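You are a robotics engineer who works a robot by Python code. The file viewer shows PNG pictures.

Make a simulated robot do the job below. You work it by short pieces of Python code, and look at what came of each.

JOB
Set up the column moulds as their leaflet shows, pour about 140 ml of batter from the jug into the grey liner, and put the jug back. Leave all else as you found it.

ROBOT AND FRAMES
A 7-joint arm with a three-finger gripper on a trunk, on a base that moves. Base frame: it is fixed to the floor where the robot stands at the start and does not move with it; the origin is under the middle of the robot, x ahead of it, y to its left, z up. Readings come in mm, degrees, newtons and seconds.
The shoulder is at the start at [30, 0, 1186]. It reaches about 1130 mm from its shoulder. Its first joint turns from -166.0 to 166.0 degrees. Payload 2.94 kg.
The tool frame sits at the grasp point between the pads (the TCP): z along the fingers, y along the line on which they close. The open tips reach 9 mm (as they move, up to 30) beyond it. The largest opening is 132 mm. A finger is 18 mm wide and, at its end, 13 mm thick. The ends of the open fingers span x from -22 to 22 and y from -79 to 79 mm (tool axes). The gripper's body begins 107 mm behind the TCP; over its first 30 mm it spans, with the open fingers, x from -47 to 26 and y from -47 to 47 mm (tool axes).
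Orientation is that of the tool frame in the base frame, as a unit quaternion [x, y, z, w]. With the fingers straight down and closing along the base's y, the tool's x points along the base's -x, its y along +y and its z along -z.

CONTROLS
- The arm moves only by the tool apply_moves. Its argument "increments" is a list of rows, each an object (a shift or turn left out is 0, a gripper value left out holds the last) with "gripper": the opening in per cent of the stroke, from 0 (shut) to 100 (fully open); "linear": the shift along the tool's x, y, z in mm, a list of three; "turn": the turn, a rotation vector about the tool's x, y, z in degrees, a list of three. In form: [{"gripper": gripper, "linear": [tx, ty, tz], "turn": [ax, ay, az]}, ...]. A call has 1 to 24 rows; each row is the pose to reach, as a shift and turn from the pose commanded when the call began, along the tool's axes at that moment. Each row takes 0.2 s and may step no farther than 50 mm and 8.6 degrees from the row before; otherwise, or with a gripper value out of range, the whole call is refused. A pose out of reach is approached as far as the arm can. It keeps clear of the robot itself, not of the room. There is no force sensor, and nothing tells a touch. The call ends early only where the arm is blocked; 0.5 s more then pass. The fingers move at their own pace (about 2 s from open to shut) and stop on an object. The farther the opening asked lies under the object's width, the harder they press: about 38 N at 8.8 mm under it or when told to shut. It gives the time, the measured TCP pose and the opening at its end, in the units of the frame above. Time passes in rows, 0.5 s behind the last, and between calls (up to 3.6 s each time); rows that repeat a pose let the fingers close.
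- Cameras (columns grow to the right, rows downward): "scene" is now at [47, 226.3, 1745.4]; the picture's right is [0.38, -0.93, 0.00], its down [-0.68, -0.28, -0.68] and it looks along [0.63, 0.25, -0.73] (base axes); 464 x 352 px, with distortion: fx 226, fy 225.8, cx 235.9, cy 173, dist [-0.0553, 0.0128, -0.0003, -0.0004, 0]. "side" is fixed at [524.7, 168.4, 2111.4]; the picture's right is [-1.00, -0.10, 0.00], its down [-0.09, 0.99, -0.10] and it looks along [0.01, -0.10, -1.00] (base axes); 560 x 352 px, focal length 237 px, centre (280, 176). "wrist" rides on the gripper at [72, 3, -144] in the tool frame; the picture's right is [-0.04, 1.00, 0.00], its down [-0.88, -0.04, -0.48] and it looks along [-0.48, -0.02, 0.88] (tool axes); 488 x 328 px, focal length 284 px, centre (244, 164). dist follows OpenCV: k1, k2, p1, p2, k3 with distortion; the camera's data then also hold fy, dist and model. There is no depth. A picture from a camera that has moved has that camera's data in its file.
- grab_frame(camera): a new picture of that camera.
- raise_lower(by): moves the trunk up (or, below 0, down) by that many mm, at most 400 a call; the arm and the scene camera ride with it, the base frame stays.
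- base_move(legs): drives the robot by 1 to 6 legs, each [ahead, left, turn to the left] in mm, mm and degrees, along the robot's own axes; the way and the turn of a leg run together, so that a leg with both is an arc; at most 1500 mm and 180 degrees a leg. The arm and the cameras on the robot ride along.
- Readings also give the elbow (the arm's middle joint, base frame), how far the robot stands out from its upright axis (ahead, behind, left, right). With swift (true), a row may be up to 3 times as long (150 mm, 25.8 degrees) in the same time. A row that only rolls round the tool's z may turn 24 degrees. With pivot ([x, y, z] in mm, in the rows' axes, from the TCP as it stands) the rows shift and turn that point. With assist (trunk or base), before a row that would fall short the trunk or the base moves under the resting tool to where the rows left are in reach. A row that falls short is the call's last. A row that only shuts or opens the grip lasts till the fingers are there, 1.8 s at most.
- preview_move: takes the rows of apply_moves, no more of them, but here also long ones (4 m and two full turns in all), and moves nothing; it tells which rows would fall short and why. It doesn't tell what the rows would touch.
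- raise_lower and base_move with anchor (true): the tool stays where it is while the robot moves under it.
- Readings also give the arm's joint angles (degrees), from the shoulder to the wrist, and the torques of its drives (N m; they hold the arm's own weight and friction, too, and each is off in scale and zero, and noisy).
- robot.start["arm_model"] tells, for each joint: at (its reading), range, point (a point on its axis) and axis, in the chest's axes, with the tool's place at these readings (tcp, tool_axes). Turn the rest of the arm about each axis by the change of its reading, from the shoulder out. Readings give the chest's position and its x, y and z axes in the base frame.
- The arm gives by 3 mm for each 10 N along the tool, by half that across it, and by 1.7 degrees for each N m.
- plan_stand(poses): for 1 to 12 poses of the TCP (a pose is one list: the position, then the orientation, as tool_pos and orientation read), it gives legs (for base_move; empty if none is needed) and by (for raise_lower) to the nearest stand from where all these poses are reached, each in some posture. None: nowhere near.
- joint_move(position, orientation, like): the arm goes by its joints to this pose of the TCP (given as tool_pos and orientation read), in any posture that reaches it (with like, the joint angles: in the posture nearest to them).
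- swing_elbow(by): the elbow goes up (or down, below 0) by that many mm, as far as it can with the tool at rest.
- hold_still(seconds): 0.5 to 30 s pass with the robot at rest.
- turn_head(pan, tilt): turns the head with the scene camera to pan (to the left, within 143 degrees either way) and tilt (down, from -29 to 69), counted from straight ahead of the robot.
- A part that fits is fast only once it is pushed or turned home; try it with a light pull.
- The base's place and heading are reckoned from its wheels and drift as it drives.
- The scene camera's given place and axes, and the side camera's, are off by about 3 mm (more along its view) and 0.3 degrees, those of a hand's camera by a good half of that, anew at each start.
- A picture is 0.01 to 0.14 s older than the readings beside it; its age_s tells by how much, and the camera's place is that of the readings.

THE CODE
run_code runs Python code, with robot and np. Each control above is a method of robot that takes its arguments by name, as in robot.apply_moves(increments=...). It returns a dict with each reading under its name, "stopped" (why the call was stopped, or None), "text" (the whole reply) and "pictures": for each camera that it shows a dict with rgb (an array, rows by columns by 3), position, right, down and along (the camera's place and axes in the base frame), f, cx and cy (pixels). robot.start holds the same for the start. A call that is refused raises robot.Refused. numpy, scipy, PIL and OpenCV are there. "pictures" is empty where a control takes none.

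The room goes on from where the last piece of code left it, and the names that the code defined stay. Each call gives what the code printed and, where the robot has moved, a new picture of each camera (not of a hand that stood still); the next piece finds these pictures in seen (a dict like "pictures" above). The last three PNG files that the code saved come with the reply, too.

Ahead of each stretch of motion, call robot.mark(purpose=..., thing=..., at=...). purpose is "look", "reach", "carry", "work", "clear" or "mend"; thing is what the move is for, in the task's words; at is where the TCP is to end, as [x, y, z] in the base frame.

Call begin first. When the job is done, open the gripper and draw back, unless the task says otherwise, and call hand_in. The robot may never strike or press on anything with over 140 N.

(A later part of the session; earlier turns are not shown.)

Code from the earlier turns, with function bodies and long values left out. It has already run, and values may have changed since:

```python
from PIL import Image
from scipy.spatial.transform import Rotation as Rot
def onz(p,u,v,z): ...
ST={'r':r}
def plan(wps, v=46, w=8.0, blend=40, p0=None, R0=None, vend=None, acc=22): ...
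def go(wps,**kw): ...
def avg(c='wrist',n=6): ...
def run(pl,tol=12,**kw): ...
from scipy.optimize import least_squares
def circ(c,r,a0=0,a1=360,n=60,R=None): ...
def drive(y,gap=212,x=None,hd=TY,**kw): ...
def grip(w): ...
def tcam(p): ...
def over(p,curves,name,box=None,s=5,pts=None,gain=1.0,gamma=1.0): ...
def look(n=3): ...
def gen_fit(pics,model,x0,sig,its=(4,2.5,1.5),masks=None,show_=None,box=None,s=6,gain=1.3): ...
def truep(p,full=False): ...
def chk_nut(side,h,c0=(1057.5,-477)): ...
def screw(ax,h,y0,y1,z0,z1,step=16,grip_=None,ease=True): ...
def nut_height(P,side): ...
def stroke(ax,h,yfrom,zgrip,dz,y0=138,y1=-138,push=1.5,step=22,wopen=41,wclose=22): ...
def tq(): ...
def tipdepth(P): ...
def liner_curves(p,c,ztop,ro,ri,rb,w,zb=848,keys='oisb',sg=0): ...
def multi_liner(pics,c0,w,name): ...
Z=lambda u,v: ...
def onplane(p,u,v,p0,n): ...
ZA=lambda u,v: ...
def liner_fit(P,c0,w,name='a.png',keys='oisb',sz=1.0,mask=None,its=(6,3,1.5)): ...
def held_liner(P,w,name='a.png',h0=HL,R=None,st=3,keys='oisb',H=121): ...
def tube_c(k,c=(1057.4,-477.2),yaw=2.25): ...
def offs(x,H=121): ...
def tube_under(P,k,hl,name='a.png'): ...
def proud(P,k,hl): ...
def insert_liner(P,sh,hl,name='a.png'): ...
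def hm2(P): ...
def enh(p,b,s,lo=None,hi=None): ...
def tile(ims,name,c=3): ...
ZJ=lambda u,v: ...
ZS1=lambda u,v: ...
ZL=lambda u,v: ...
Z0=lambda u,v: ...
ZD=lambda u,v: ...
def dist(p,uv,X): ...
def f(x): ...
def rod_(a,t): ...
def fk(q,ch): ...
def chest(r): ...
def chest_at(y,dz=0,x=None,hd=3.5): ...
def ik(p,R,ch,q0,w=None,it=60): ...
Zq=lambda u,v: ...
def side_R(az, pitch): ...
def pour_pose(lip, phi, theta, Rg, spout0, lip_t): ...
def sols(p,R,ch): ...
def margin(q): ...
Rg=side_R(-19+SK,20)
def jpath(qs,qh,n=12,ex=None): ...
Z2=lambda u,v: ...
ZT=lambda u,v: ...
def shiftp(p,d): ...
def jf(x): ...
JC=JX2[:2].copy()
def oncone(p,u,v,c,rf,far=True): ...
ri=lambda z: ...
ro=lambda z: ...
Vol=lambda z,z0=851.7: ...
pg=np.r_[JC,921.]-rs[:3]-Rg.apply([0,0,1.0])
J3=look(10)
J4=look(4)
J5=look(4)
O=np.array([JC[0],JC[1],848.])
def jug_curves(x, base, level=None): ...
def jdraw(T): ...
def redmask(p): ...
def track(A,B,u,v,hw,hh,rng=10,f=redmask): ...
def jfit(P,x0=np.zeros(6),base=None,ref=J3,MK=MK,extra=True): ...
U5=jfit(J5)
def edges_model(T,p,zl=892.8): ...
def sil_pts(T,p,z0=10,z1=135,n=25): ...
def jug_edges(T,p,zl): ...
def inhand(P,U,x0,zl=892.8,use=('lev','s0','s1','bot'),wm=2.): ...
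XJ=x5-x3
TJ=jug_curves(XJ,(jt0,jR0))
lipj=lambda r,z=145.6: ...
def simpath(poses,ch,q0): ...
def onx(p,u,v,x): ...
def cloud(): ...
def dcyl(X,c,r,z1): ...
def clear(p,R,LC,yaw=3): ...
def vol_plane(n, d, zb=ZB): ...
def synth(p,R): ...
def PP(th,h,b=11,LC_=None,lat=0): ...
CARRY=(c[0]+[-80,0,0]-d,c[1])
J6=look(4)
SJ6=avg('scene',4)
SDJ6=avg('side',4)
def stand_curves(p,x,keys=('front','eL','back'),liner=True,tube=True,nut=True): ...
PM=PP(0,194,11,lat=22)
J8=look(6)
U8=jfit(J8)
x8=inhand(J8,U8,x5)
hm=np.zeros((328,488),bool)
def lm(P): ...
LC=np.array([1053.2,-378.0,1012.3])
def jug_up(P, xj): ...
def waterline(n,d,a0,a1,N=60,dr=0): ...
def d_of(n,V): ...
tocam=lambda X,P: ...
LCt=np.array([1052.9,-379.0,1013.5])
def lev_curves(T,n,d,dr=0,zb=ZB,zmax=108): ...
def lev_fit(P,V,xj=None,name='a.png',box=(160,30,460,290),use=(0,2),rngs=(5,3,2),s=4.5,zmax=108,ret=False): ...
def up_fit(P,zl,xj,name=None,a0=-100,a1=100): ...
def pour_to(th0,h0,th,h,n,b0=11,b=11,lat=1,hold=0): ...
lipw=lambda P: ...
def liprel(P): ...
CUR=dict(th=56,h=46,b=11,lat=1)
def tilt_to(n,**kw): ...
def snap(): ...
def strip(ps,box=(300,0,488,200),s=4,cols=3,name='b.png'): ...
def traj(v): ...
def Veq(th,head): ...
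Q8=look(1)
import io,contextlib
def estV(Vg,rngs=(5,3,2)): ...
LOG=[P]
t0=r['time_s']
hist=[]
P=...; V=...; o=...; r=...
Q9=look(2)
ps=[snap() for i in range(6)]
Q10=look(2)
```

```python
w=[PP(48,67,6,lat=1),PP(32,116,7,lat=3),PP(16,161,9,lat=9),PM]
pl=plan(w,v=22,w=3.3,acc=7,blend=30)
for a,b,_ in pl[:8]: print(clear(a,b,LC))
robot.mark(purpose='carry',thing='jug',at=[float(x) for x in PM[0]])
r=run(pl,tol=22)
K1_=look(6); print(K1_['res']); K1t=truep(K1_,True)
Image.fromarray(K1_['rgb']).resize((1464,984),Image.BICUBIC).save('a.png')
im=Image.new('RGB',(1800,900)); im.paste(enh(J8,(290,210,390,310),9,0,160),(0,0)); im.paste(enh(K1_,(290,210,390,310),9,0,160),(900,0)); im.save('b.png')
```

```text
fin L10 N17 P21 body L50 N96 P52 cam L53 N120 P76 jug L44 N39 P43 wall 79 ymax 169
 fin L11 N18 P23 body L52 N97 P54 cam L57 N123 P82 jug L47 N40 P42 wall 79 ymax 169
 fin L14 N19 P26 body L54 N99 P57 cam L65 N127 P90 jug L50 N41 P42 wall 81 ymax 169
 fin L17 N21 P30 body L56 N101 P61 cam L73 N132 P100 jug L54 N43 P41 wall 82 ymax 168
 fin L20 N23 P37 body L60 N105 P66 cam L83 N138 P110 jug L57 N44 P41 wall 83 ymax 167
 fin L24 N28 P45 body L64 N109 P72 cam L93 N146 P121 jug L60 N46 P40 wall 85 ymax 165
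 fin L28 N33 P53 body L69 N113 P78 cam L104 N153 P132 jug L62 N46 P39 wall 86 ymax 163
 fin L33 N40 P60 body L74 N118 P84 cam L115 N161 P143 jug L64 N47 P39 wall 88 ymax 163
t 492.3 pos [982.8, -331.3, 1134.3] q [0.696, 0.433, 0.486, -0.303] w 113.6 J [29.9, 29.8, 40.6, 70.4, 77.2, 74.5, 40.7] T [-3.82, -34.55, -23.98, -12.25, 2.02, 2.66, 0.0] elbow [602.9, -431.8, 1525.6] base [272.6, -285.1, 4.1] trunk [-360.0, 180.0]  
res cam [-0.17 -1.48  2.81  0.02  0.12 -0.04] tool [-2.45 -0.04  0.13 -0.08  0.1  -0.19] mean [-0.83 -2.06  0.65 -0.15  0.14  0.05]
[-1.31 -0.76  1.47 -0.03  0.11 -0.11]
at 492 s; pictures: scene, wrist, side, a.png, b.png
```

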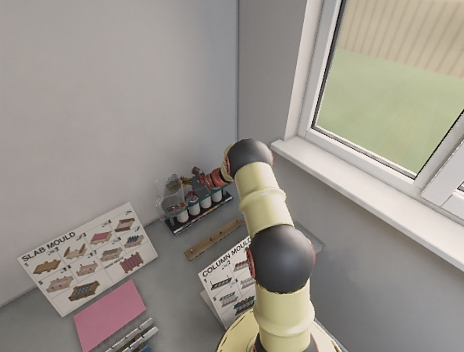

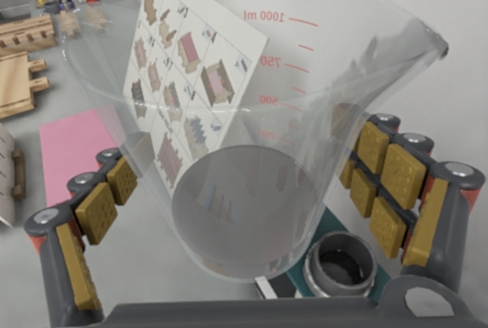

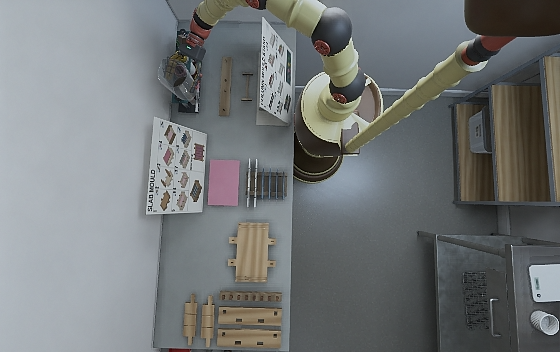

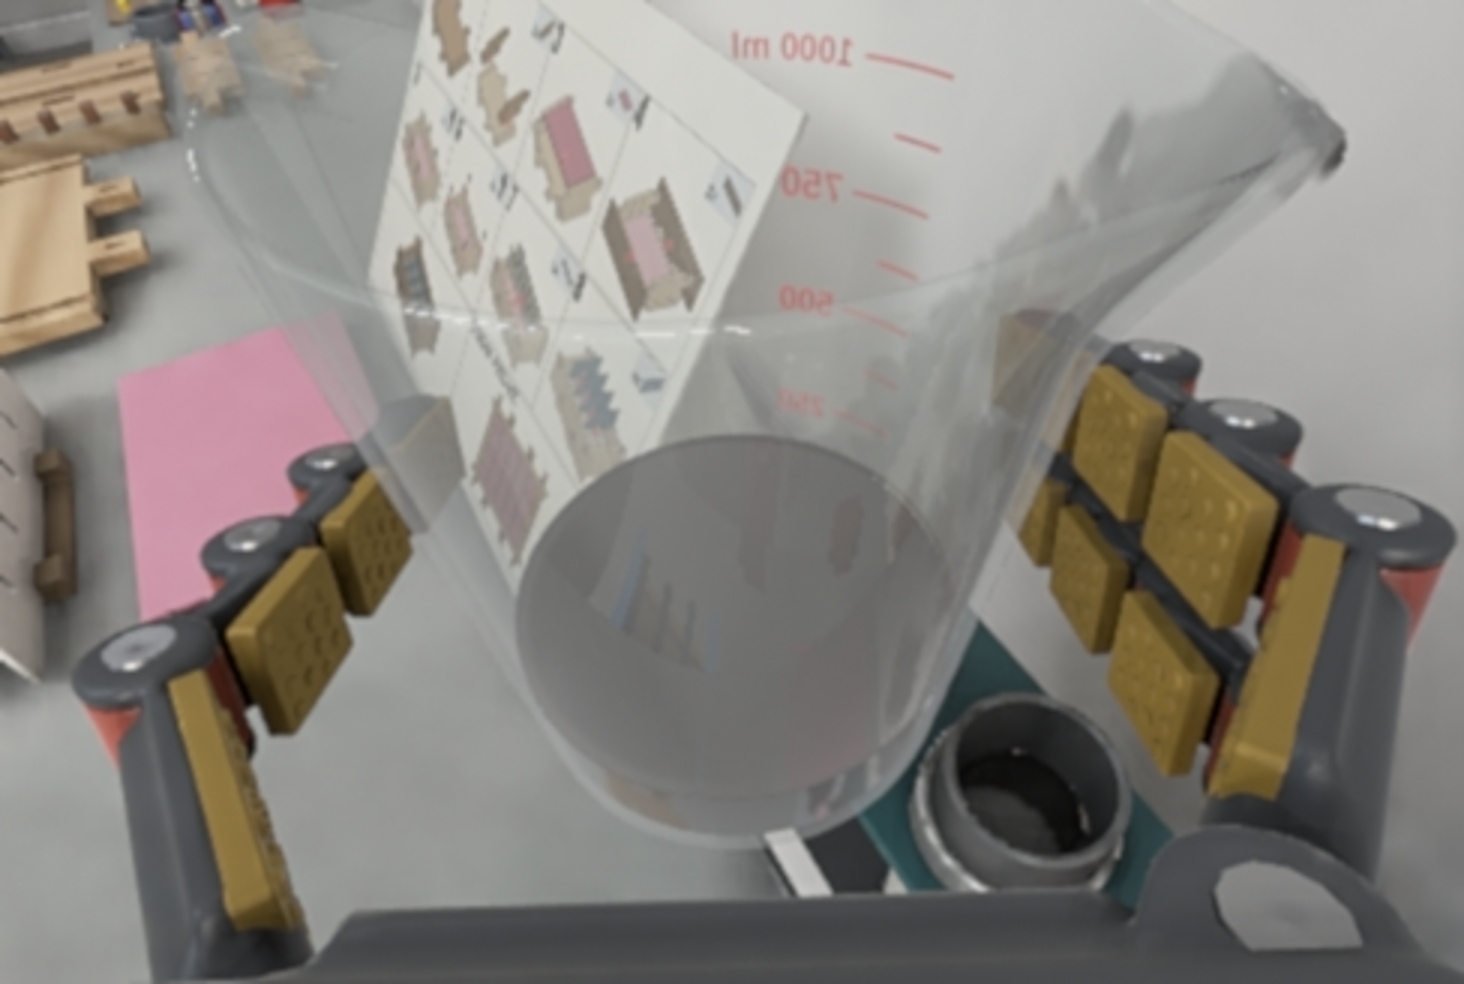

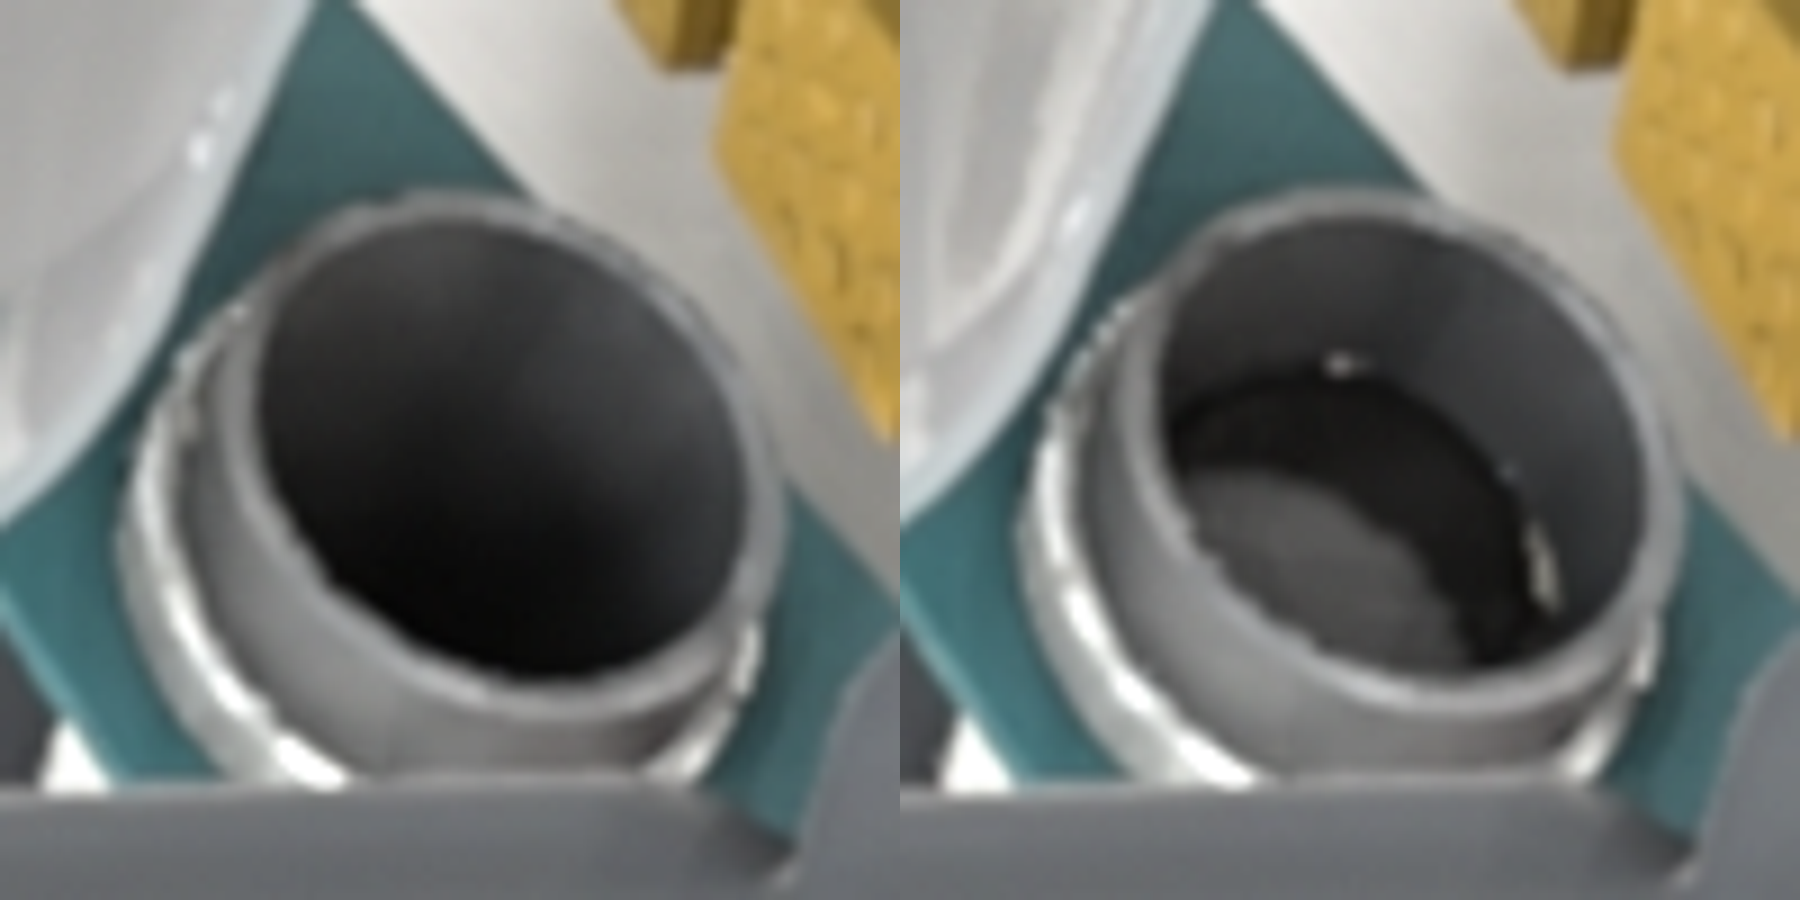

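```python
Uk=jfit(K1_); print(Uk-U8)
Vb=up_fit(J8,44.8,XJ); Va=up_fit(K1_,27.5,XJ,name='a.png'); print('poured',Vb-Va)
Vb=up_fit(J8,44.8,x8); Va=up_fit(K1_,27.5,x8); print('poured',Vb-Va)
P=[K1t]; x=gen_fit(P,lm(P),[1052.9,-379,1013.8,3.0,22.5],[5,5,1,1,.2],its=(4,2.5,1.5),masks=[hm])
cs=[circ(x[:3]-[0,0,dz],22.4,0,359,100) for dz in(0,28,32,36,40)]
over(K1t,cs,'b.png',(300,220,390,310),12,gain=2.2)
```

```text
[0.99, 0.99, 0.99, 0.93, 0.98, 0.98, 0.99, 0.98]
[[0.12 0.  ]
 [0.25 0.25]
 [0.   0.12]
 [0.12 0.12]
 [0.12 0.12]
 [0.   0.12]
 [0.12 0.12]
 [0.12 0.12]]
d 45.19 V 292.0 tilt 0.28 [0.9, -0.1, -0.2, -0.1, 0.5]
d 27.96 V 156.9 tilt 0.27 [-0.3, 0.6, 0.0, -0.1, 0.2]
poured 135.12029800317256
d 45.55 V 295.1 tilt 0.25 [0.1, -0.25, -0.2, 0.0, 0.3]
d 28.45 V 160.7 tilt 0.19 [-0.15, 0.45, 0.0, -0.2, -0.05]
poured 134.43148240885543
fit [1051.71 -378.64 1013.68    3.24   22.54] sd [0.41 0.22 0.82 0.51 0.1 ] [{'front': 3, 'back': 8, 'li': 71}] rms 0.25
at 492 s; pictures: a.png, b.png
```

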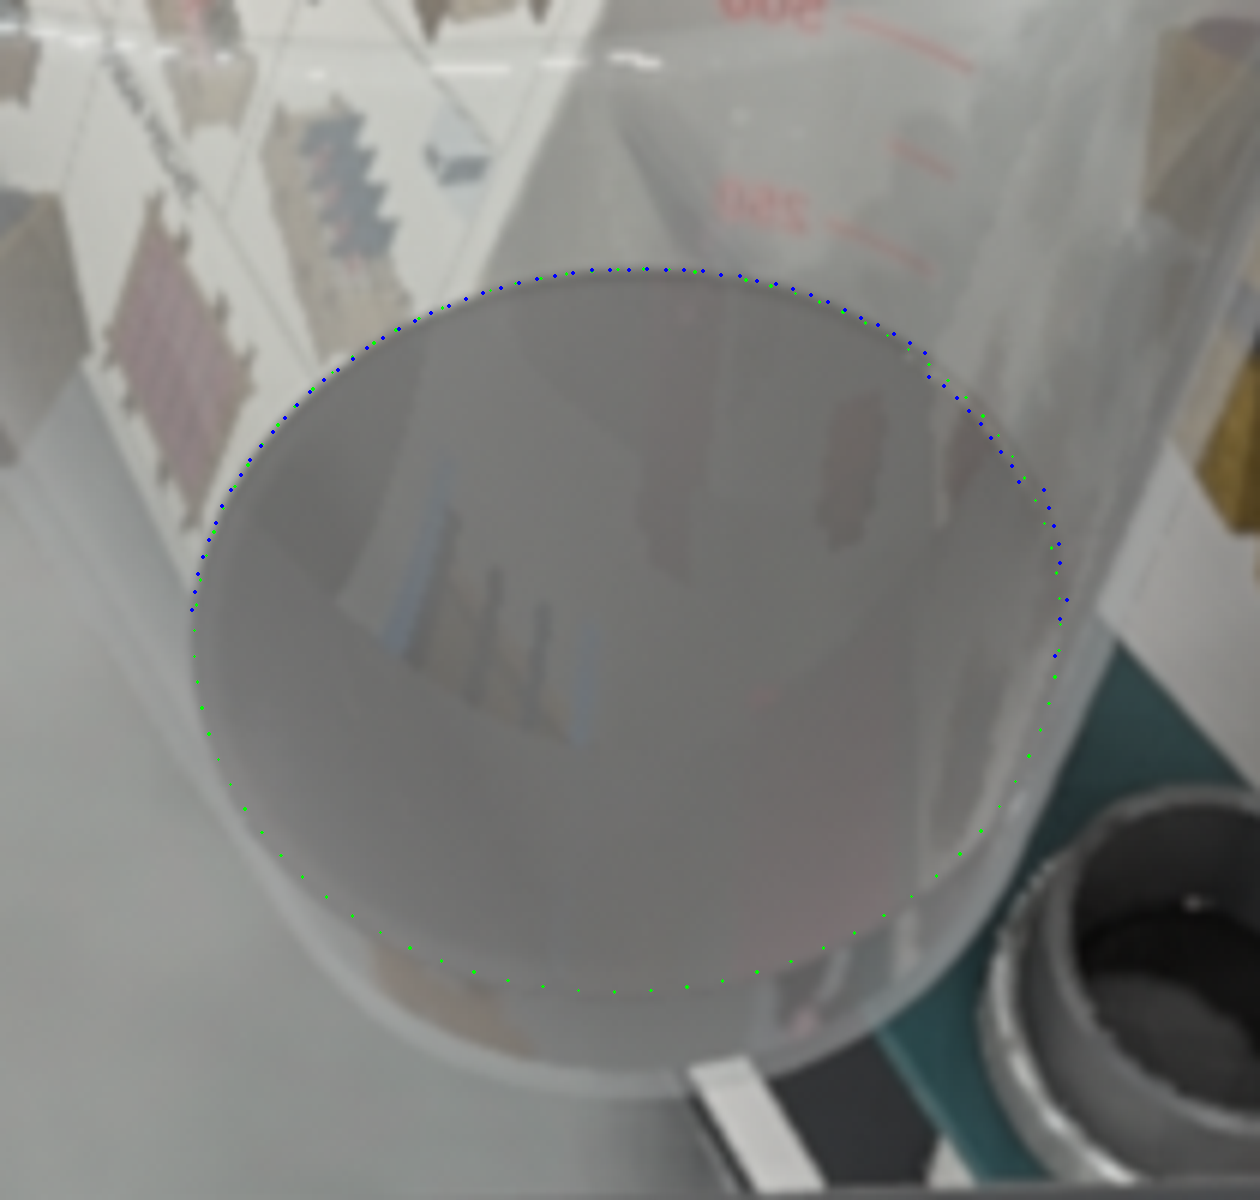

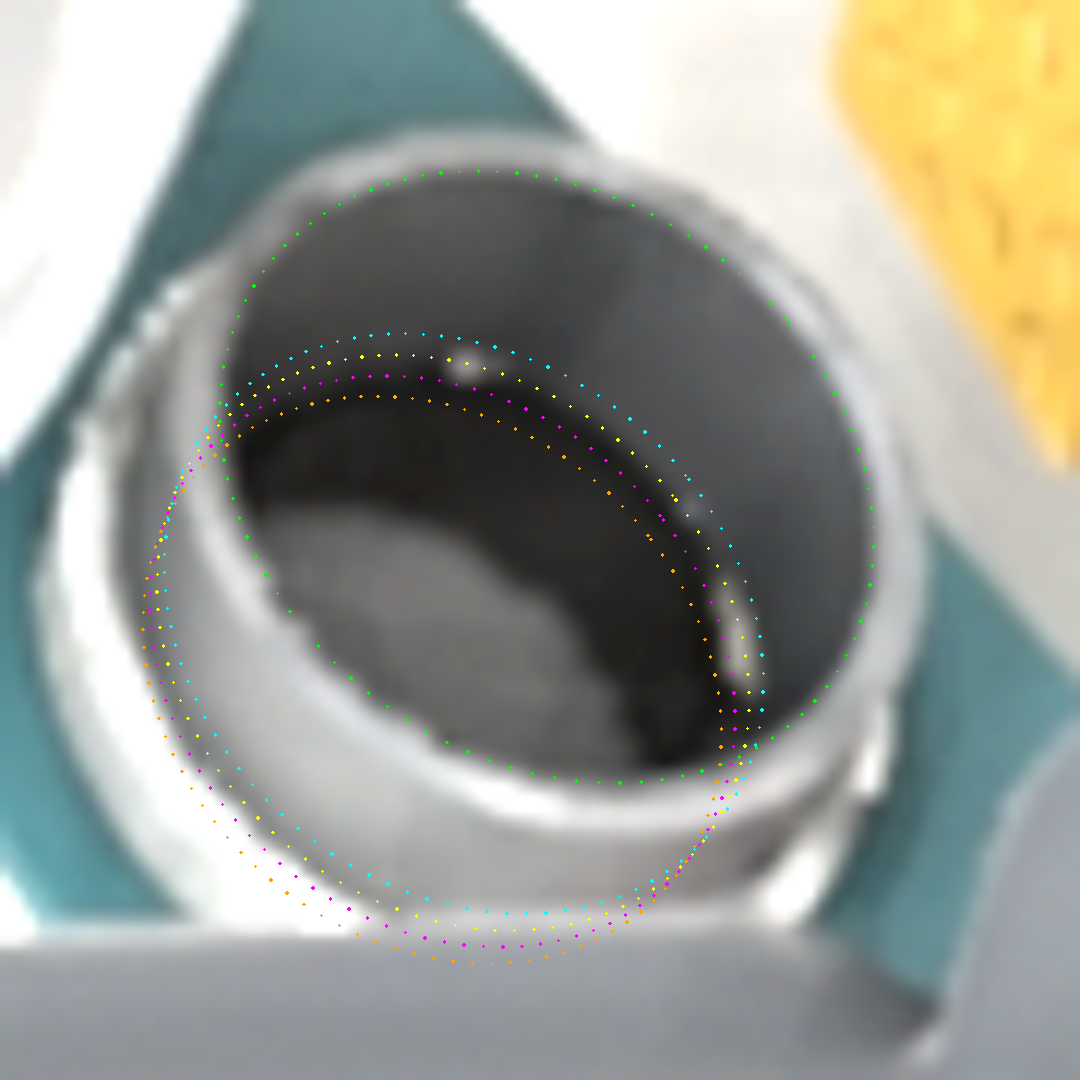

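```python
c=PP(0,250); C2=(c[0]+[-80,0,0],c[1]); print(C2[0])
robot.mark(purpose='carry',thing='jug',at=[float(x) for x in C2[0]])
r=go([C2],v=30,w=5,acc=10)
K2_=look(4); SD8=avg('side',4); S8=avg('scene',4)
robot.mark(purpose='carry',thing='jug',at=[float(x) for x in CARRY[0]])
r=drive(653.6,x=190.2,hd=3.5)
K3_=look(4); print(K3_['res']); S10=avg('scene',6); SD10=avg('side',6)
im=Image.new('RGB',(1952,656)); im.paste(Image.fromarray(J6['rgb']).resize((976,656),Image.BICUBIC),(0,0)); im.paste(Image.fromarray(K3_['rgb']).resize((976,656),Image.BICUBIC),(976,0)); im.save('a.png')
Image.fromarray(K2_['rgb']).resize((976,656),Image.BICUBIC).save('b.png')
im=Image.new('RGB',(1600,1000)); im.paste(enh(SDJ6,(160,20,240,120),10),(0,0)); im.paste(enh(SD10,(160,20,240,120),10),(800,0)); im.save('c.png')
```

```text
[ 920.5  -317.72 1189.47]
t 493.7 pos [919.5, -319.3, 1190.2] q [0.696, 0.433, 0.486, -0.304] w 113.6 J [31.6, 17.0, 43.0, 82.0, 76.2, 75.3, 39.5] T [-2.9, -29.42, -23.91, -11.96, 1.87, 2.75, -0.09] elbow [549.2, -415.4, 1586.1] base [272.6, -285.1, 4.1] trunk [-360.0, 180.0]  
res cam [ 1.01 -2.3   0.79  0.03  0.29 -0.03] tool [-1.   -1.58  0.73 -0.    0.15 -0.13] mean [-0.71 -2.03  0.66 -0.11  0.16  0.03]
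t 498.5 pos [826.3, 612.2, 1188.9] q [0.697, 0.432, 0.486, -0.303] w 113.6 J [31.6, 17.1, 43.0, 81.9, 76.2, 75.3, 39.4] T [-1.67, -30.2, -24.14, -12.15, 1.85, 2.75, -0.09] elbow [454.5, 523.2, 1585.0] base [181.9, 647.9, 3.5] trunk [-360.0, 180.0]  
res cam [-2.38  3.81  0.22 -0.06  0.18  0.33] tool [-3.12  3.7  -0.57 -0.06  0.19  0.28] mean [-0.93 -1.29  0.56 -0.09  0.17  0.06]
[-2.75  3.76 -0.18 -0.06  0.19  0.31]
at 499 s; pictures: scene, wrist, side, a.png, b.png, c.png
```

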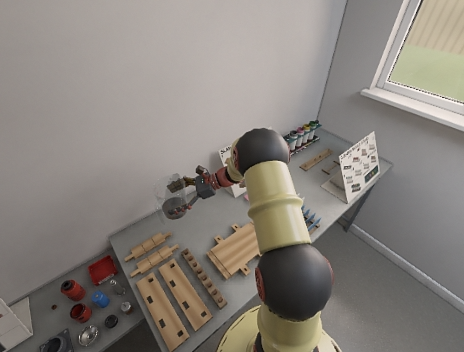

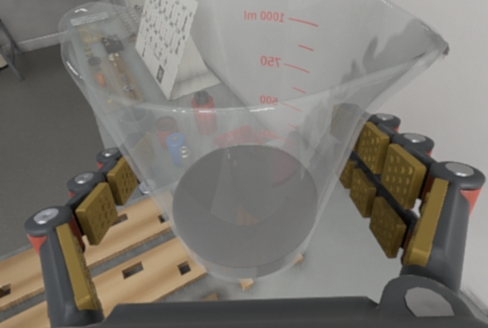

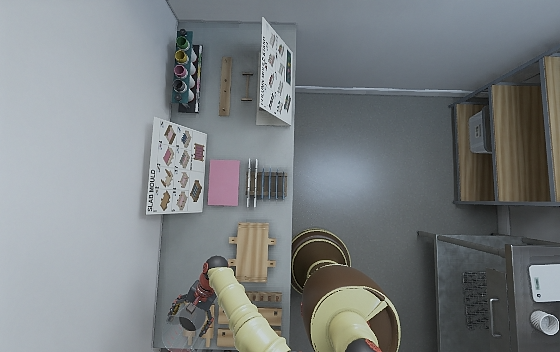

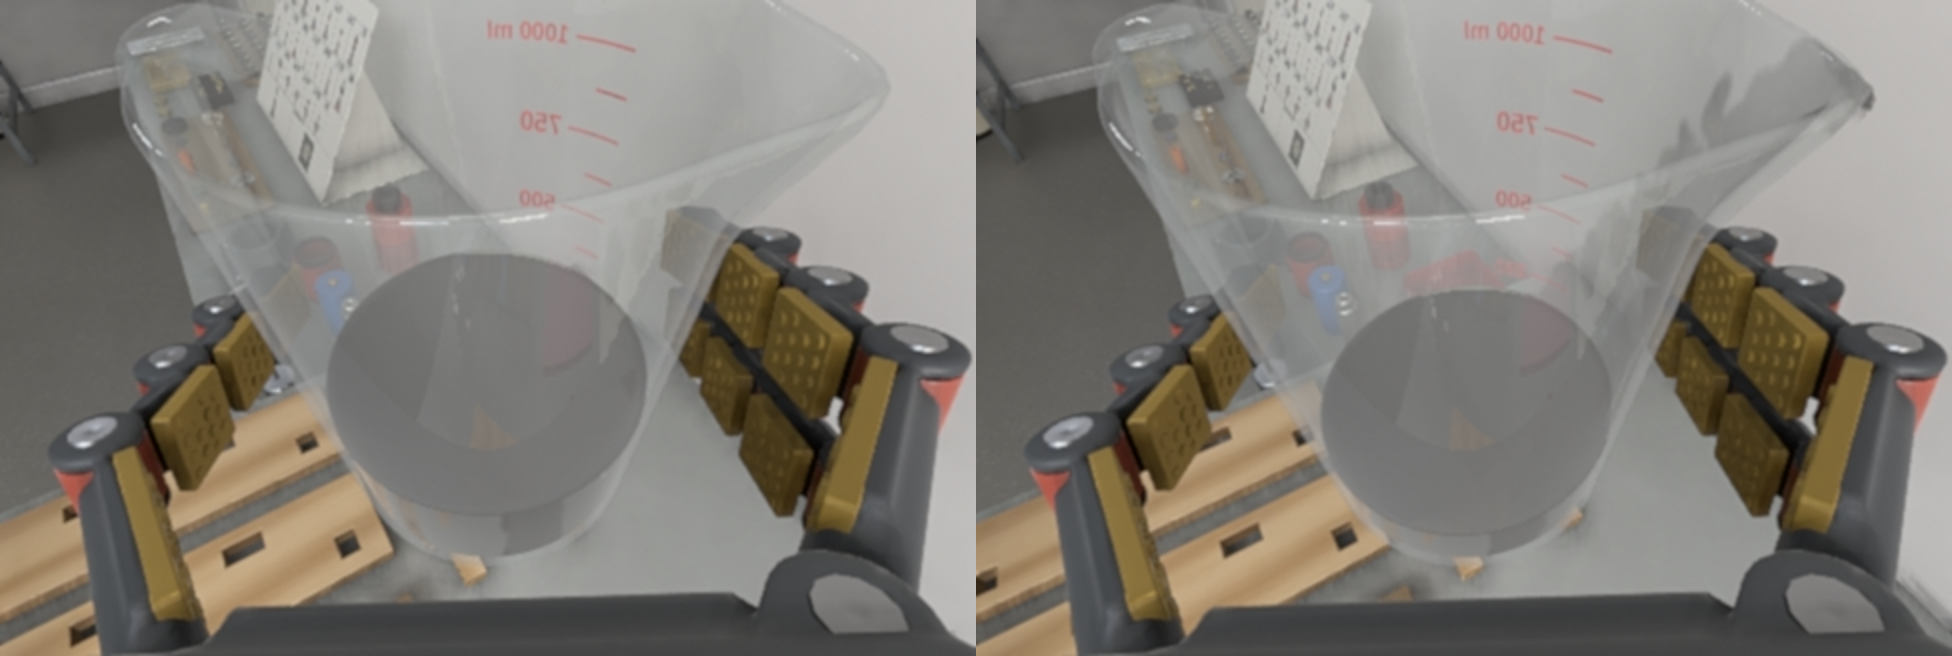

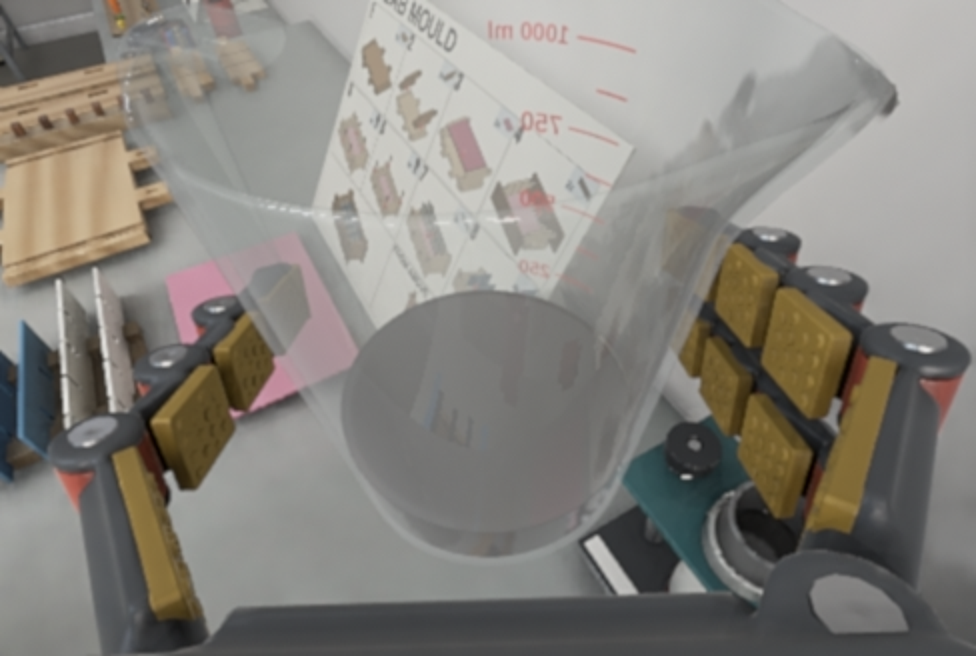

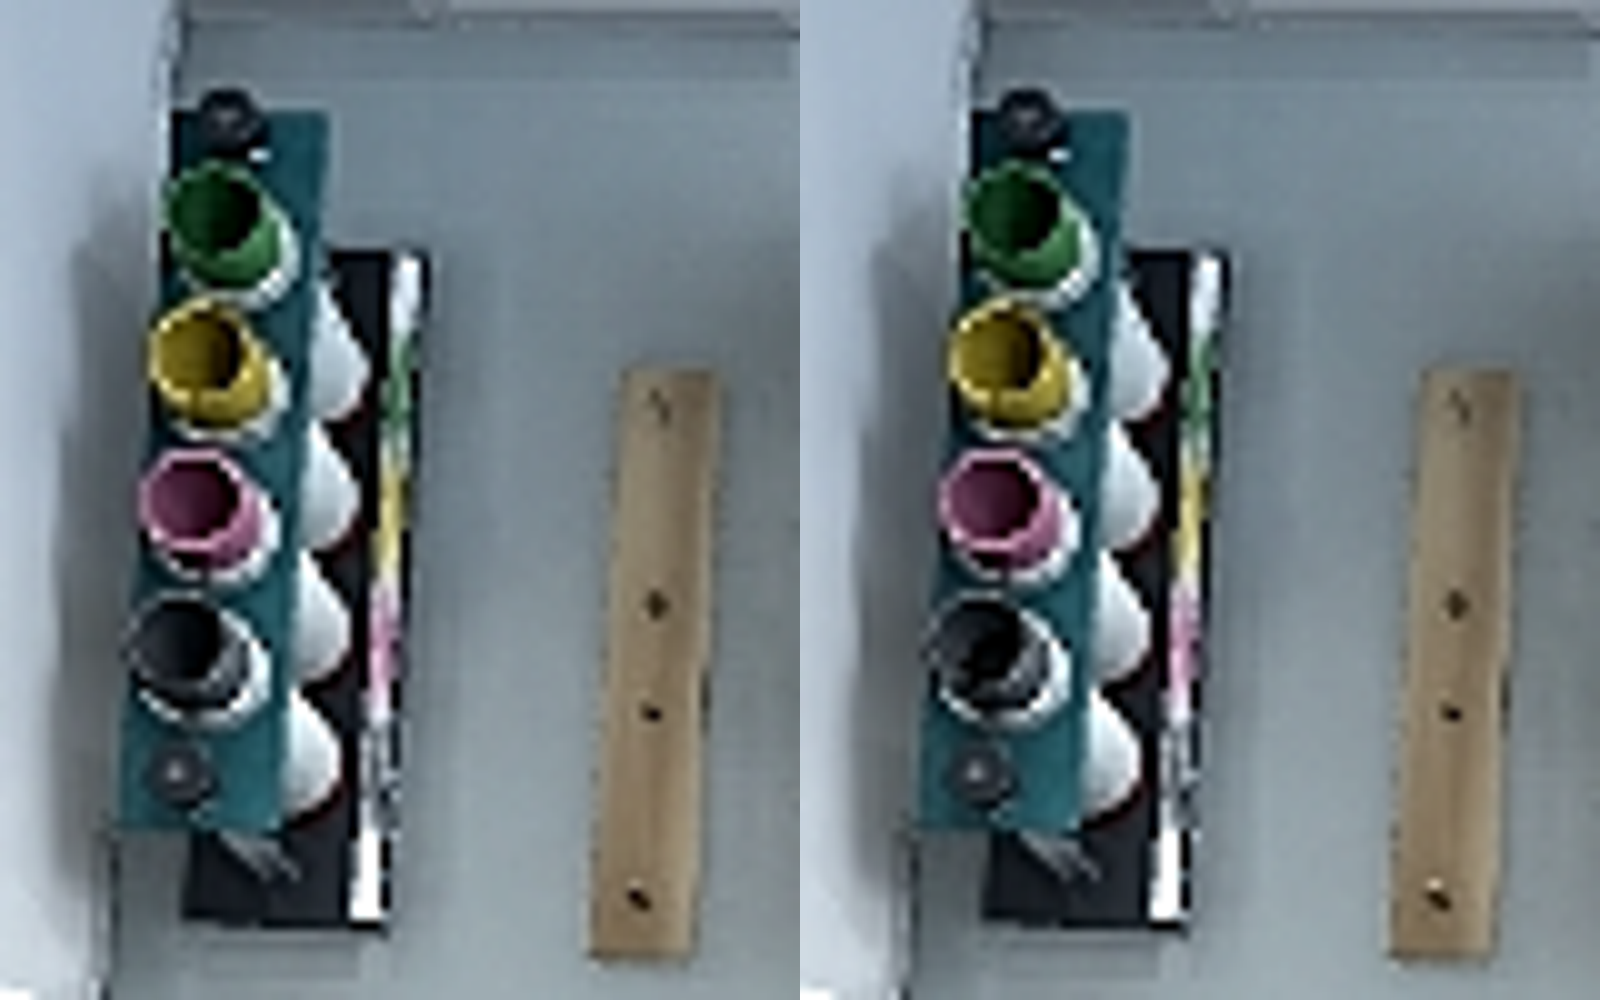

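```python
res=K3_['res']; ST['p']=ST['p']+res[:3]*[1,1,0]; ST['R']=Rot.from_rotvec(np.radians(res[3:]*[0,0,1]))*ST['R']
gray=lambda p:p['rgb'].astype(float).mean(2)
A_,B_=truep(J6,True),truep(K3_,True); prs=[]
for u,v,hw,hh in((121,274,14,10),(173,272,9,9),(235,284,9,7)):
    uv,sc=track(J6,K3_,u,v,hw,hh,16,gray); a=onz(A_,u,v,864); b=onz(B_,*uv,864); print(sc,a,b-a); prs.append((a,b))
for u,v,z in((155,241,880),(153,260,880),(238,268,866),(205,305,866),(186,298,866),(163,322,864),(170,265,864),(317,160,860),(349,198,850)):
    uv,sc=track(SJ6,S10,u,v,7,7,8,gray); a=onz(SJ6,u,v,z); b=onz(S10,*uv,z); print(round(float(sc),2),a,b-a); prs.append((a,b))
```

```text
0.9934074 [682.79 765.05 864.  ] [  1.16 -10.33   0.  ]
0.99730605 [757.58 729.43 864.  ] [  0.13 -11.61   0.  ]
0.7563583 [836.68 667.41 864.  ] [-35.29   9.31   0.  ]
0.94 [923.97 733.25 880.  ] [ -0.7  -14.16   0.  ]
0.96 [836.94 781.51 880.  ] [  0.51 -12.25   0.  ]
0.99 [574.04 492.67 866.  ] [-4.29 -7.33  0.  ]
0.98 [534.97 694.19 866.  ] [-0.34 -7.44  0.  ]
0.99 [605.49 741.69 866.  ] [ 0.   -8.55  0.  ]
0.99 [582.96 856.27 864.  ] [ 2.51 -8.16  0.  ]
0.96 [776.5  729.15 864.  ] [ -1.18 -11.11   0.  ]
0.86 [ 839.05 -437.92  860.  ] [-19.25 -13.04   0.  ]
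0.98 [ 498.56 -303.77  850.  ] [-17.75  -5.31   0.  ]
at 499 s; pictures: none, as the robot has not moved
```

```python
pp=[q for i,q in enumerate(prs) if i!=2]; A2=np.array([a[:2] for a,b in pp]); B2_=np.array([b[:2] for a,b in pp])
def tf(x,X): return Rot.from_euler('z',x[2],degrees=True).apply(np.c_[X-JC,0*X[:,0]])[:,:2]+JC+x[:2]
so=least_squares(lambda x:(tf(x,A2)-B2_).ravel(),np.zeros(3)); DX=so.x; print(DX,so.fun.std())
Dz=Rot.from_euler('z',DX[2],degrees=True)
Onew=O+np.r_[DX[:2],0]
Tm=TJ(np.array([[0,0,0],[1,0,0],[0,1,0],[0,0,1.]])); RJ=Rot.from_matrix((Tm[1:]-Tm[0]).T); tJ=Tm[0]
Rp=Dz*Rg; pp_=Onew-Rp.apply(tJ); print(pp_,pg,np.degrees((Rp*RJ).as_rotvec()))
w=[(pp_+[0,0,100],Rp),(pp_+[0,0,22],Rp)]
robot.mark(purpose='carry',thing='jug',at=[float(x) for x in pp_])
r=go(w,v=34,w=5.5,acc=11,blend=45,vend=7)
K4_=look(4); print(K4_['res'])
Uk=jfit(K4_); print((Uk-U5).round(1).tolist())
im=Image.new('RGB',(1952,656)); im.paste(Image.fromarray(J5['rgb']).resize((976,656),Image.BICUBIC),(0,0)); im.paste(Image.fromarray(K4_['rgb']).resize((976,656),Image.BICUBIC),(976,0)); im.save('a.png')
```

```text
[ -4.13 -12.56  -0.97] 0.525631043772498
[840.42 479.2  921.04] [845.88 494.83 920.89] [-0.3  -0.23 -0.94]
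t 502.5 pos [838.8, 477.2, 944.8] q [0.82, 0.037, 0.571, -0.027] w 113.6 J [31.2, 26.8, 66.2, 78.4, 145.3, 62.9, 5.2] T [-2.61, -29.8, -20.05, -7.21, 0.44, 3.3, -0.09] elbow [493.8, 503.1, 1439.9] base [181.9, 647.5, 3.5] trunk [-360.0, 180.0]  
res cam [-0.09 -2.66  3.11  0.1   0.11  0.11] tool [-1.62 -2.    1.76  0.09  0.3   0.22] mean [-0.92 -1.31  0.78 -0.04  0.18  0.07]
[-0.85 -2.33  2.43  0.09  0.21  0.16]
[0.98, 0.99, 0.98, 0.98, 0.98, 0.99, 0.98, 0.97]
[[0.1, 0.1], [0.4, 0.2], [0.4, 0.4], [0.5, 0.4], [0.4, 0.2], [-0.5, 0.1], [0.2, 0.4], [0.1, 0.1]]
at 503 s; pictures: scene, wrist, side, a.png
```

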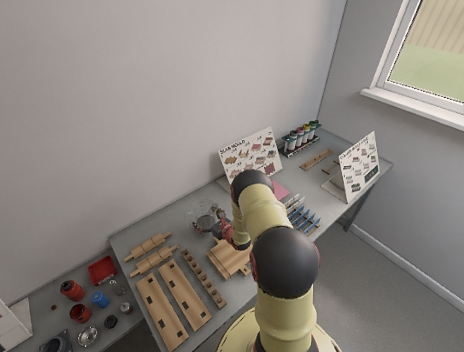

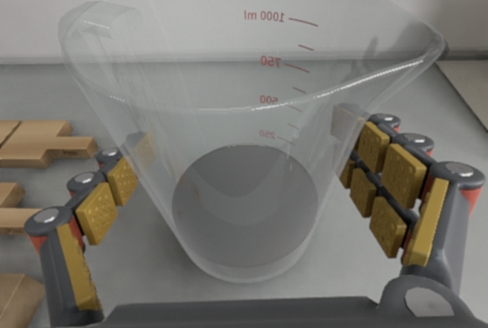

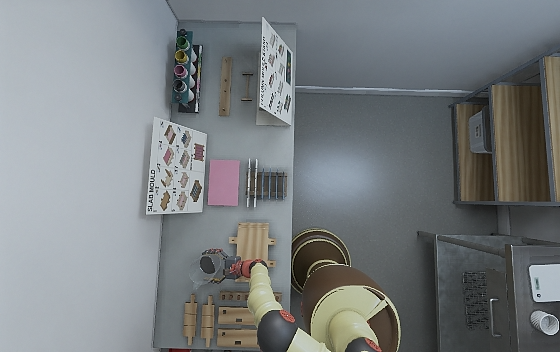

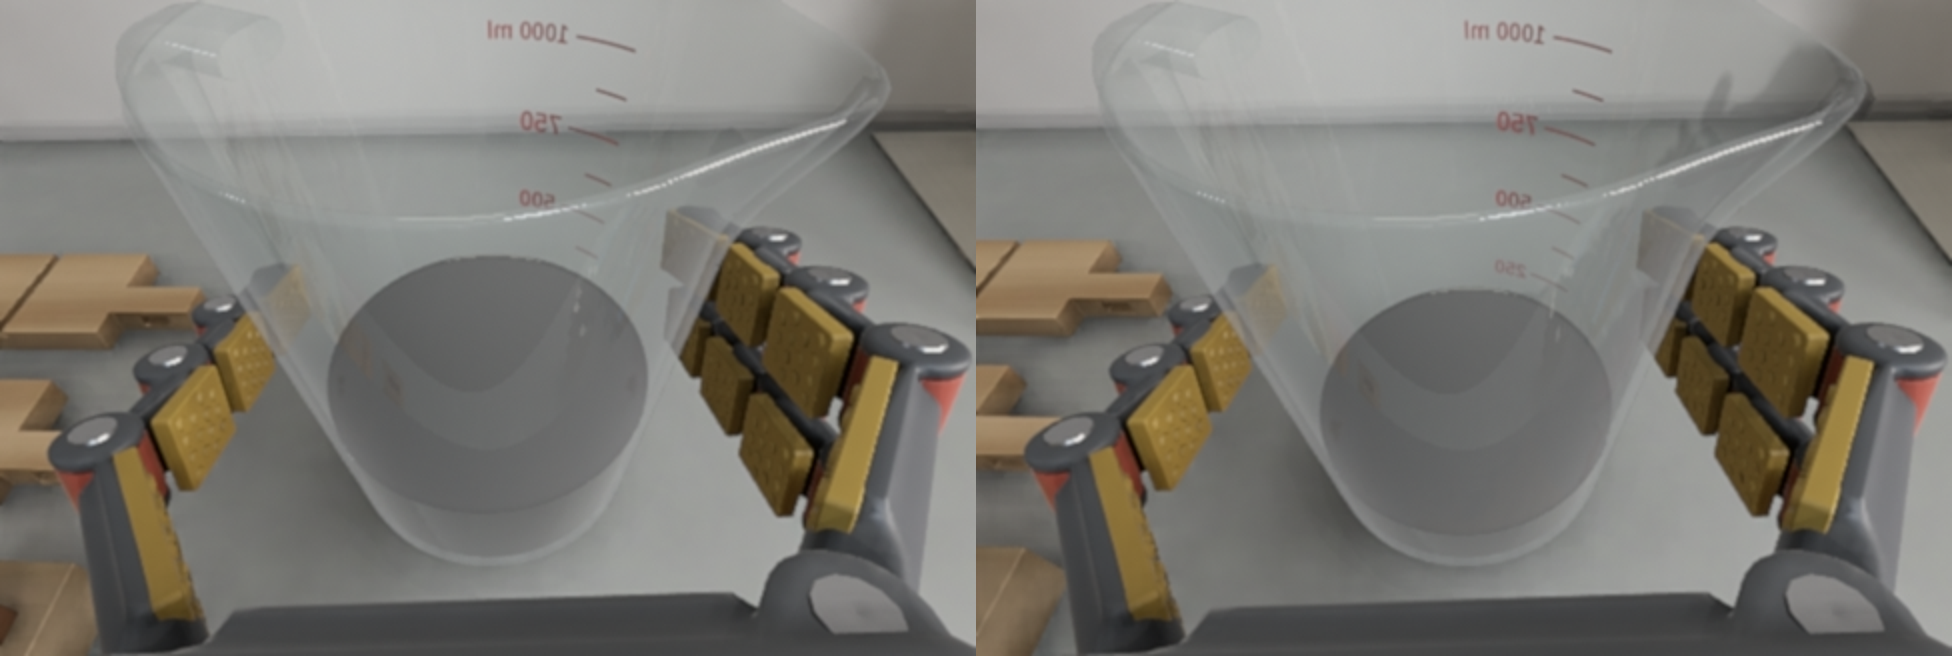

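```python
pd=pp_+[0.5,1.8,-1.2]
robot.mark(purpose='carry',thing='jug',at=[float(x) for x in pd])
r=go([(pd,Rp)],v=9,acc=7,vend=2.5)
K5_=look(4); print(K5_['res'])
Uk=jfit(K5_); print((Uk-U5).round(1).tolist())
for u,v,hw,hh in((75,130,16,12),(28,203,14,12),(458,55,14,10)):
    uv,sc=track(J4,K5_,u,v,hw,hh,10,gray); print(uv-[u,v],sc)
im=Image.new('RGB',(1952,656)); im.paste(Image.fromarray(J4['rgb']).resize((976,656),Image.BICUBIC),(0,0)); im.paste(Image.fromarray(K5_['rgb']).resize((976,656),Image.BICUBIC),(976,0)); im.save('a.png')
```

```text
t 503.7 pos [839.7, 480.4, 920.3] q [0.819, 0.038, 0.572, -0.027] w 113.6 J [30.9, 30.3, 66.7, 75.8, 146.1, 64.0, 4.3] T [-3.25, -29.76, -19.46, -7.2, 0.31, 3.51, -0.17] elbow [502.7, 499.7, 1420.7] base [181.9, 647.5, 3.5] trunk [-360.0, 180.0]  
res cam [-0.58 -2.7   1.13  0.13  0.21  0.06] tool [-1.22 -0.6   0.46  0.03  0.14  0.31] mean [-0.92 -1.24  0.79  0.    0.19  0.09]
[-0.9  -1.65  0.8   0.08  0.17  0.19]
[0.99, 0.99, 0.99, 0.97, 0.99, 0.99, 0.98, 0.97]
[[0.2, 0.2], [0.4, 0.1], [0.0, 0.2], [-0.1, 0.2], [0.4, 0.1], [-0.5, 0.1], [0.2, 0.2], [0.1, 0.1]]
[-0.88 -2.  ] 0.9936421
[-1.   -2.75] 0.96949506
[-0.88  1.5 ] 0.9792228
at 504 s; pictures: scene, wrist, side, a.png
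```

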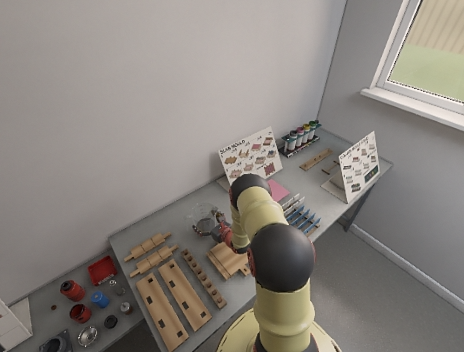

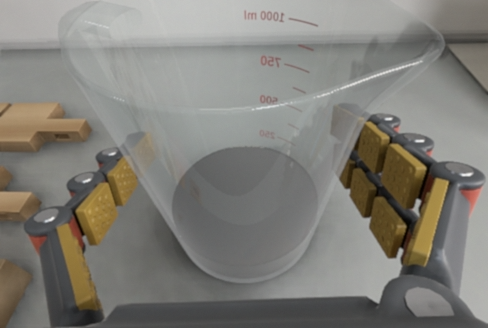

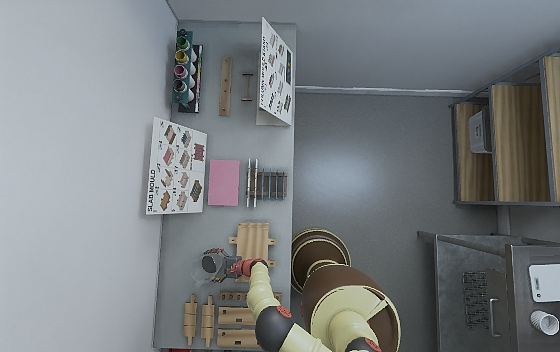

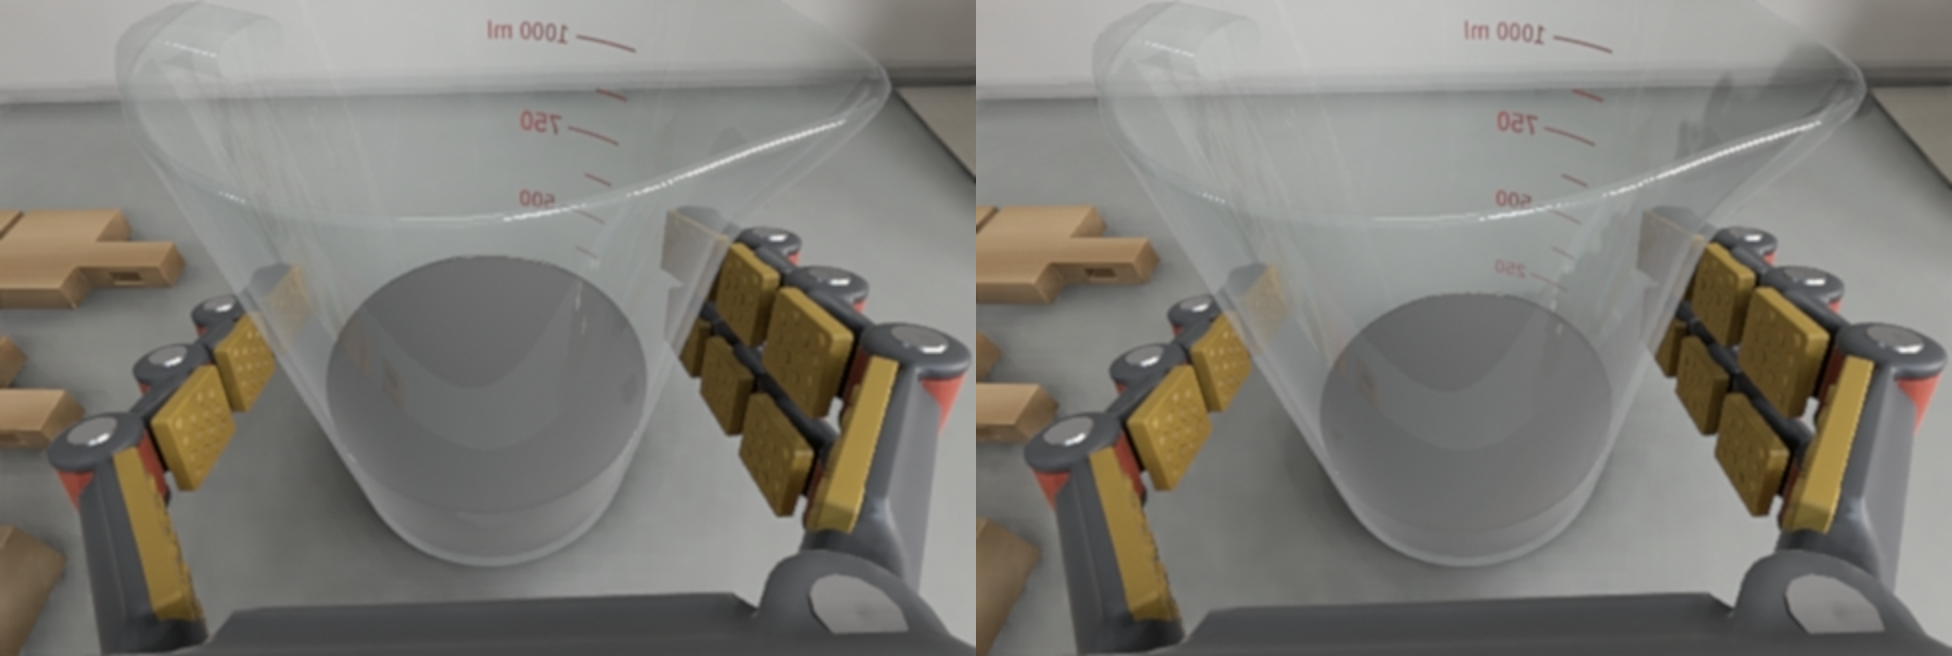

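```python
pd2=pd+[0,0,-2.0]
robot.mark(purpose='carry',thing='jug',at=[float(x) for x in pd2])
r=run([(pd2,Rp,None)],tol=22)
if r['joint torques'][5]<3.0:
    robot.mark(purpose='clear',thing='jug',at=[float(x) for x in pd2])
    r=run(grip(132),tol=22)
K6_=look(4); print(K6_['res'])
im=Image.new('RGB',(1952,656)); im.paste(Image.fromarray(J3['rgb']).resize((976,656),Image.BICUBIC),(0,0)); im.paste(Image.fromarray(K6_['rgb']).resize((976,656),Image.BICUBIC),(976,0)); im.save('a.png')
```

```text
t 504.3 pos [840.1, 480.2, 919.9] q [0.819, 0.036, 0.573, -0.027] w 113.6 J [30.9, 30.6, 66.6, 75.6, 146.0, 64.2, 4.4] T [-3.72, -28.15, -16.74, -5.55, 0.12, 2.08, -0.07] elbow [501.7, 499.5, 1418.9] base [181.9, 647.5, 3.5] trunk [-360.0, 180.0]  
t 505.3 pos [839.5, 480.0, 919.9] q [0.82, 0.037, 0.571, -0.025] w 132.1 J [30.8, 30.4, 66.7, 75.7, 146.2, 63.8, 4.1] T [-3.45, -27.72, -18.52, -7.27, 0.21, 2.46, -0.08] elbow [499.1, 500.8, 1421.5] base [181.9, 647.5, 3.5] trunk [-360.0, 180.0]  
res cam [-0.37 -1.21  2.71 -0.07  0.25  0.12] tool [-1.42 -1.    2.06 -0.1   0.29  0.09] mean [-0.91 -1.11  1.01  0.03  0.22  0.09]
[-0.89 -1.11  2.39 -0.09  0.27  0.1 ]
at 505 s; pictures: scene, wrist, side, a.png
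```

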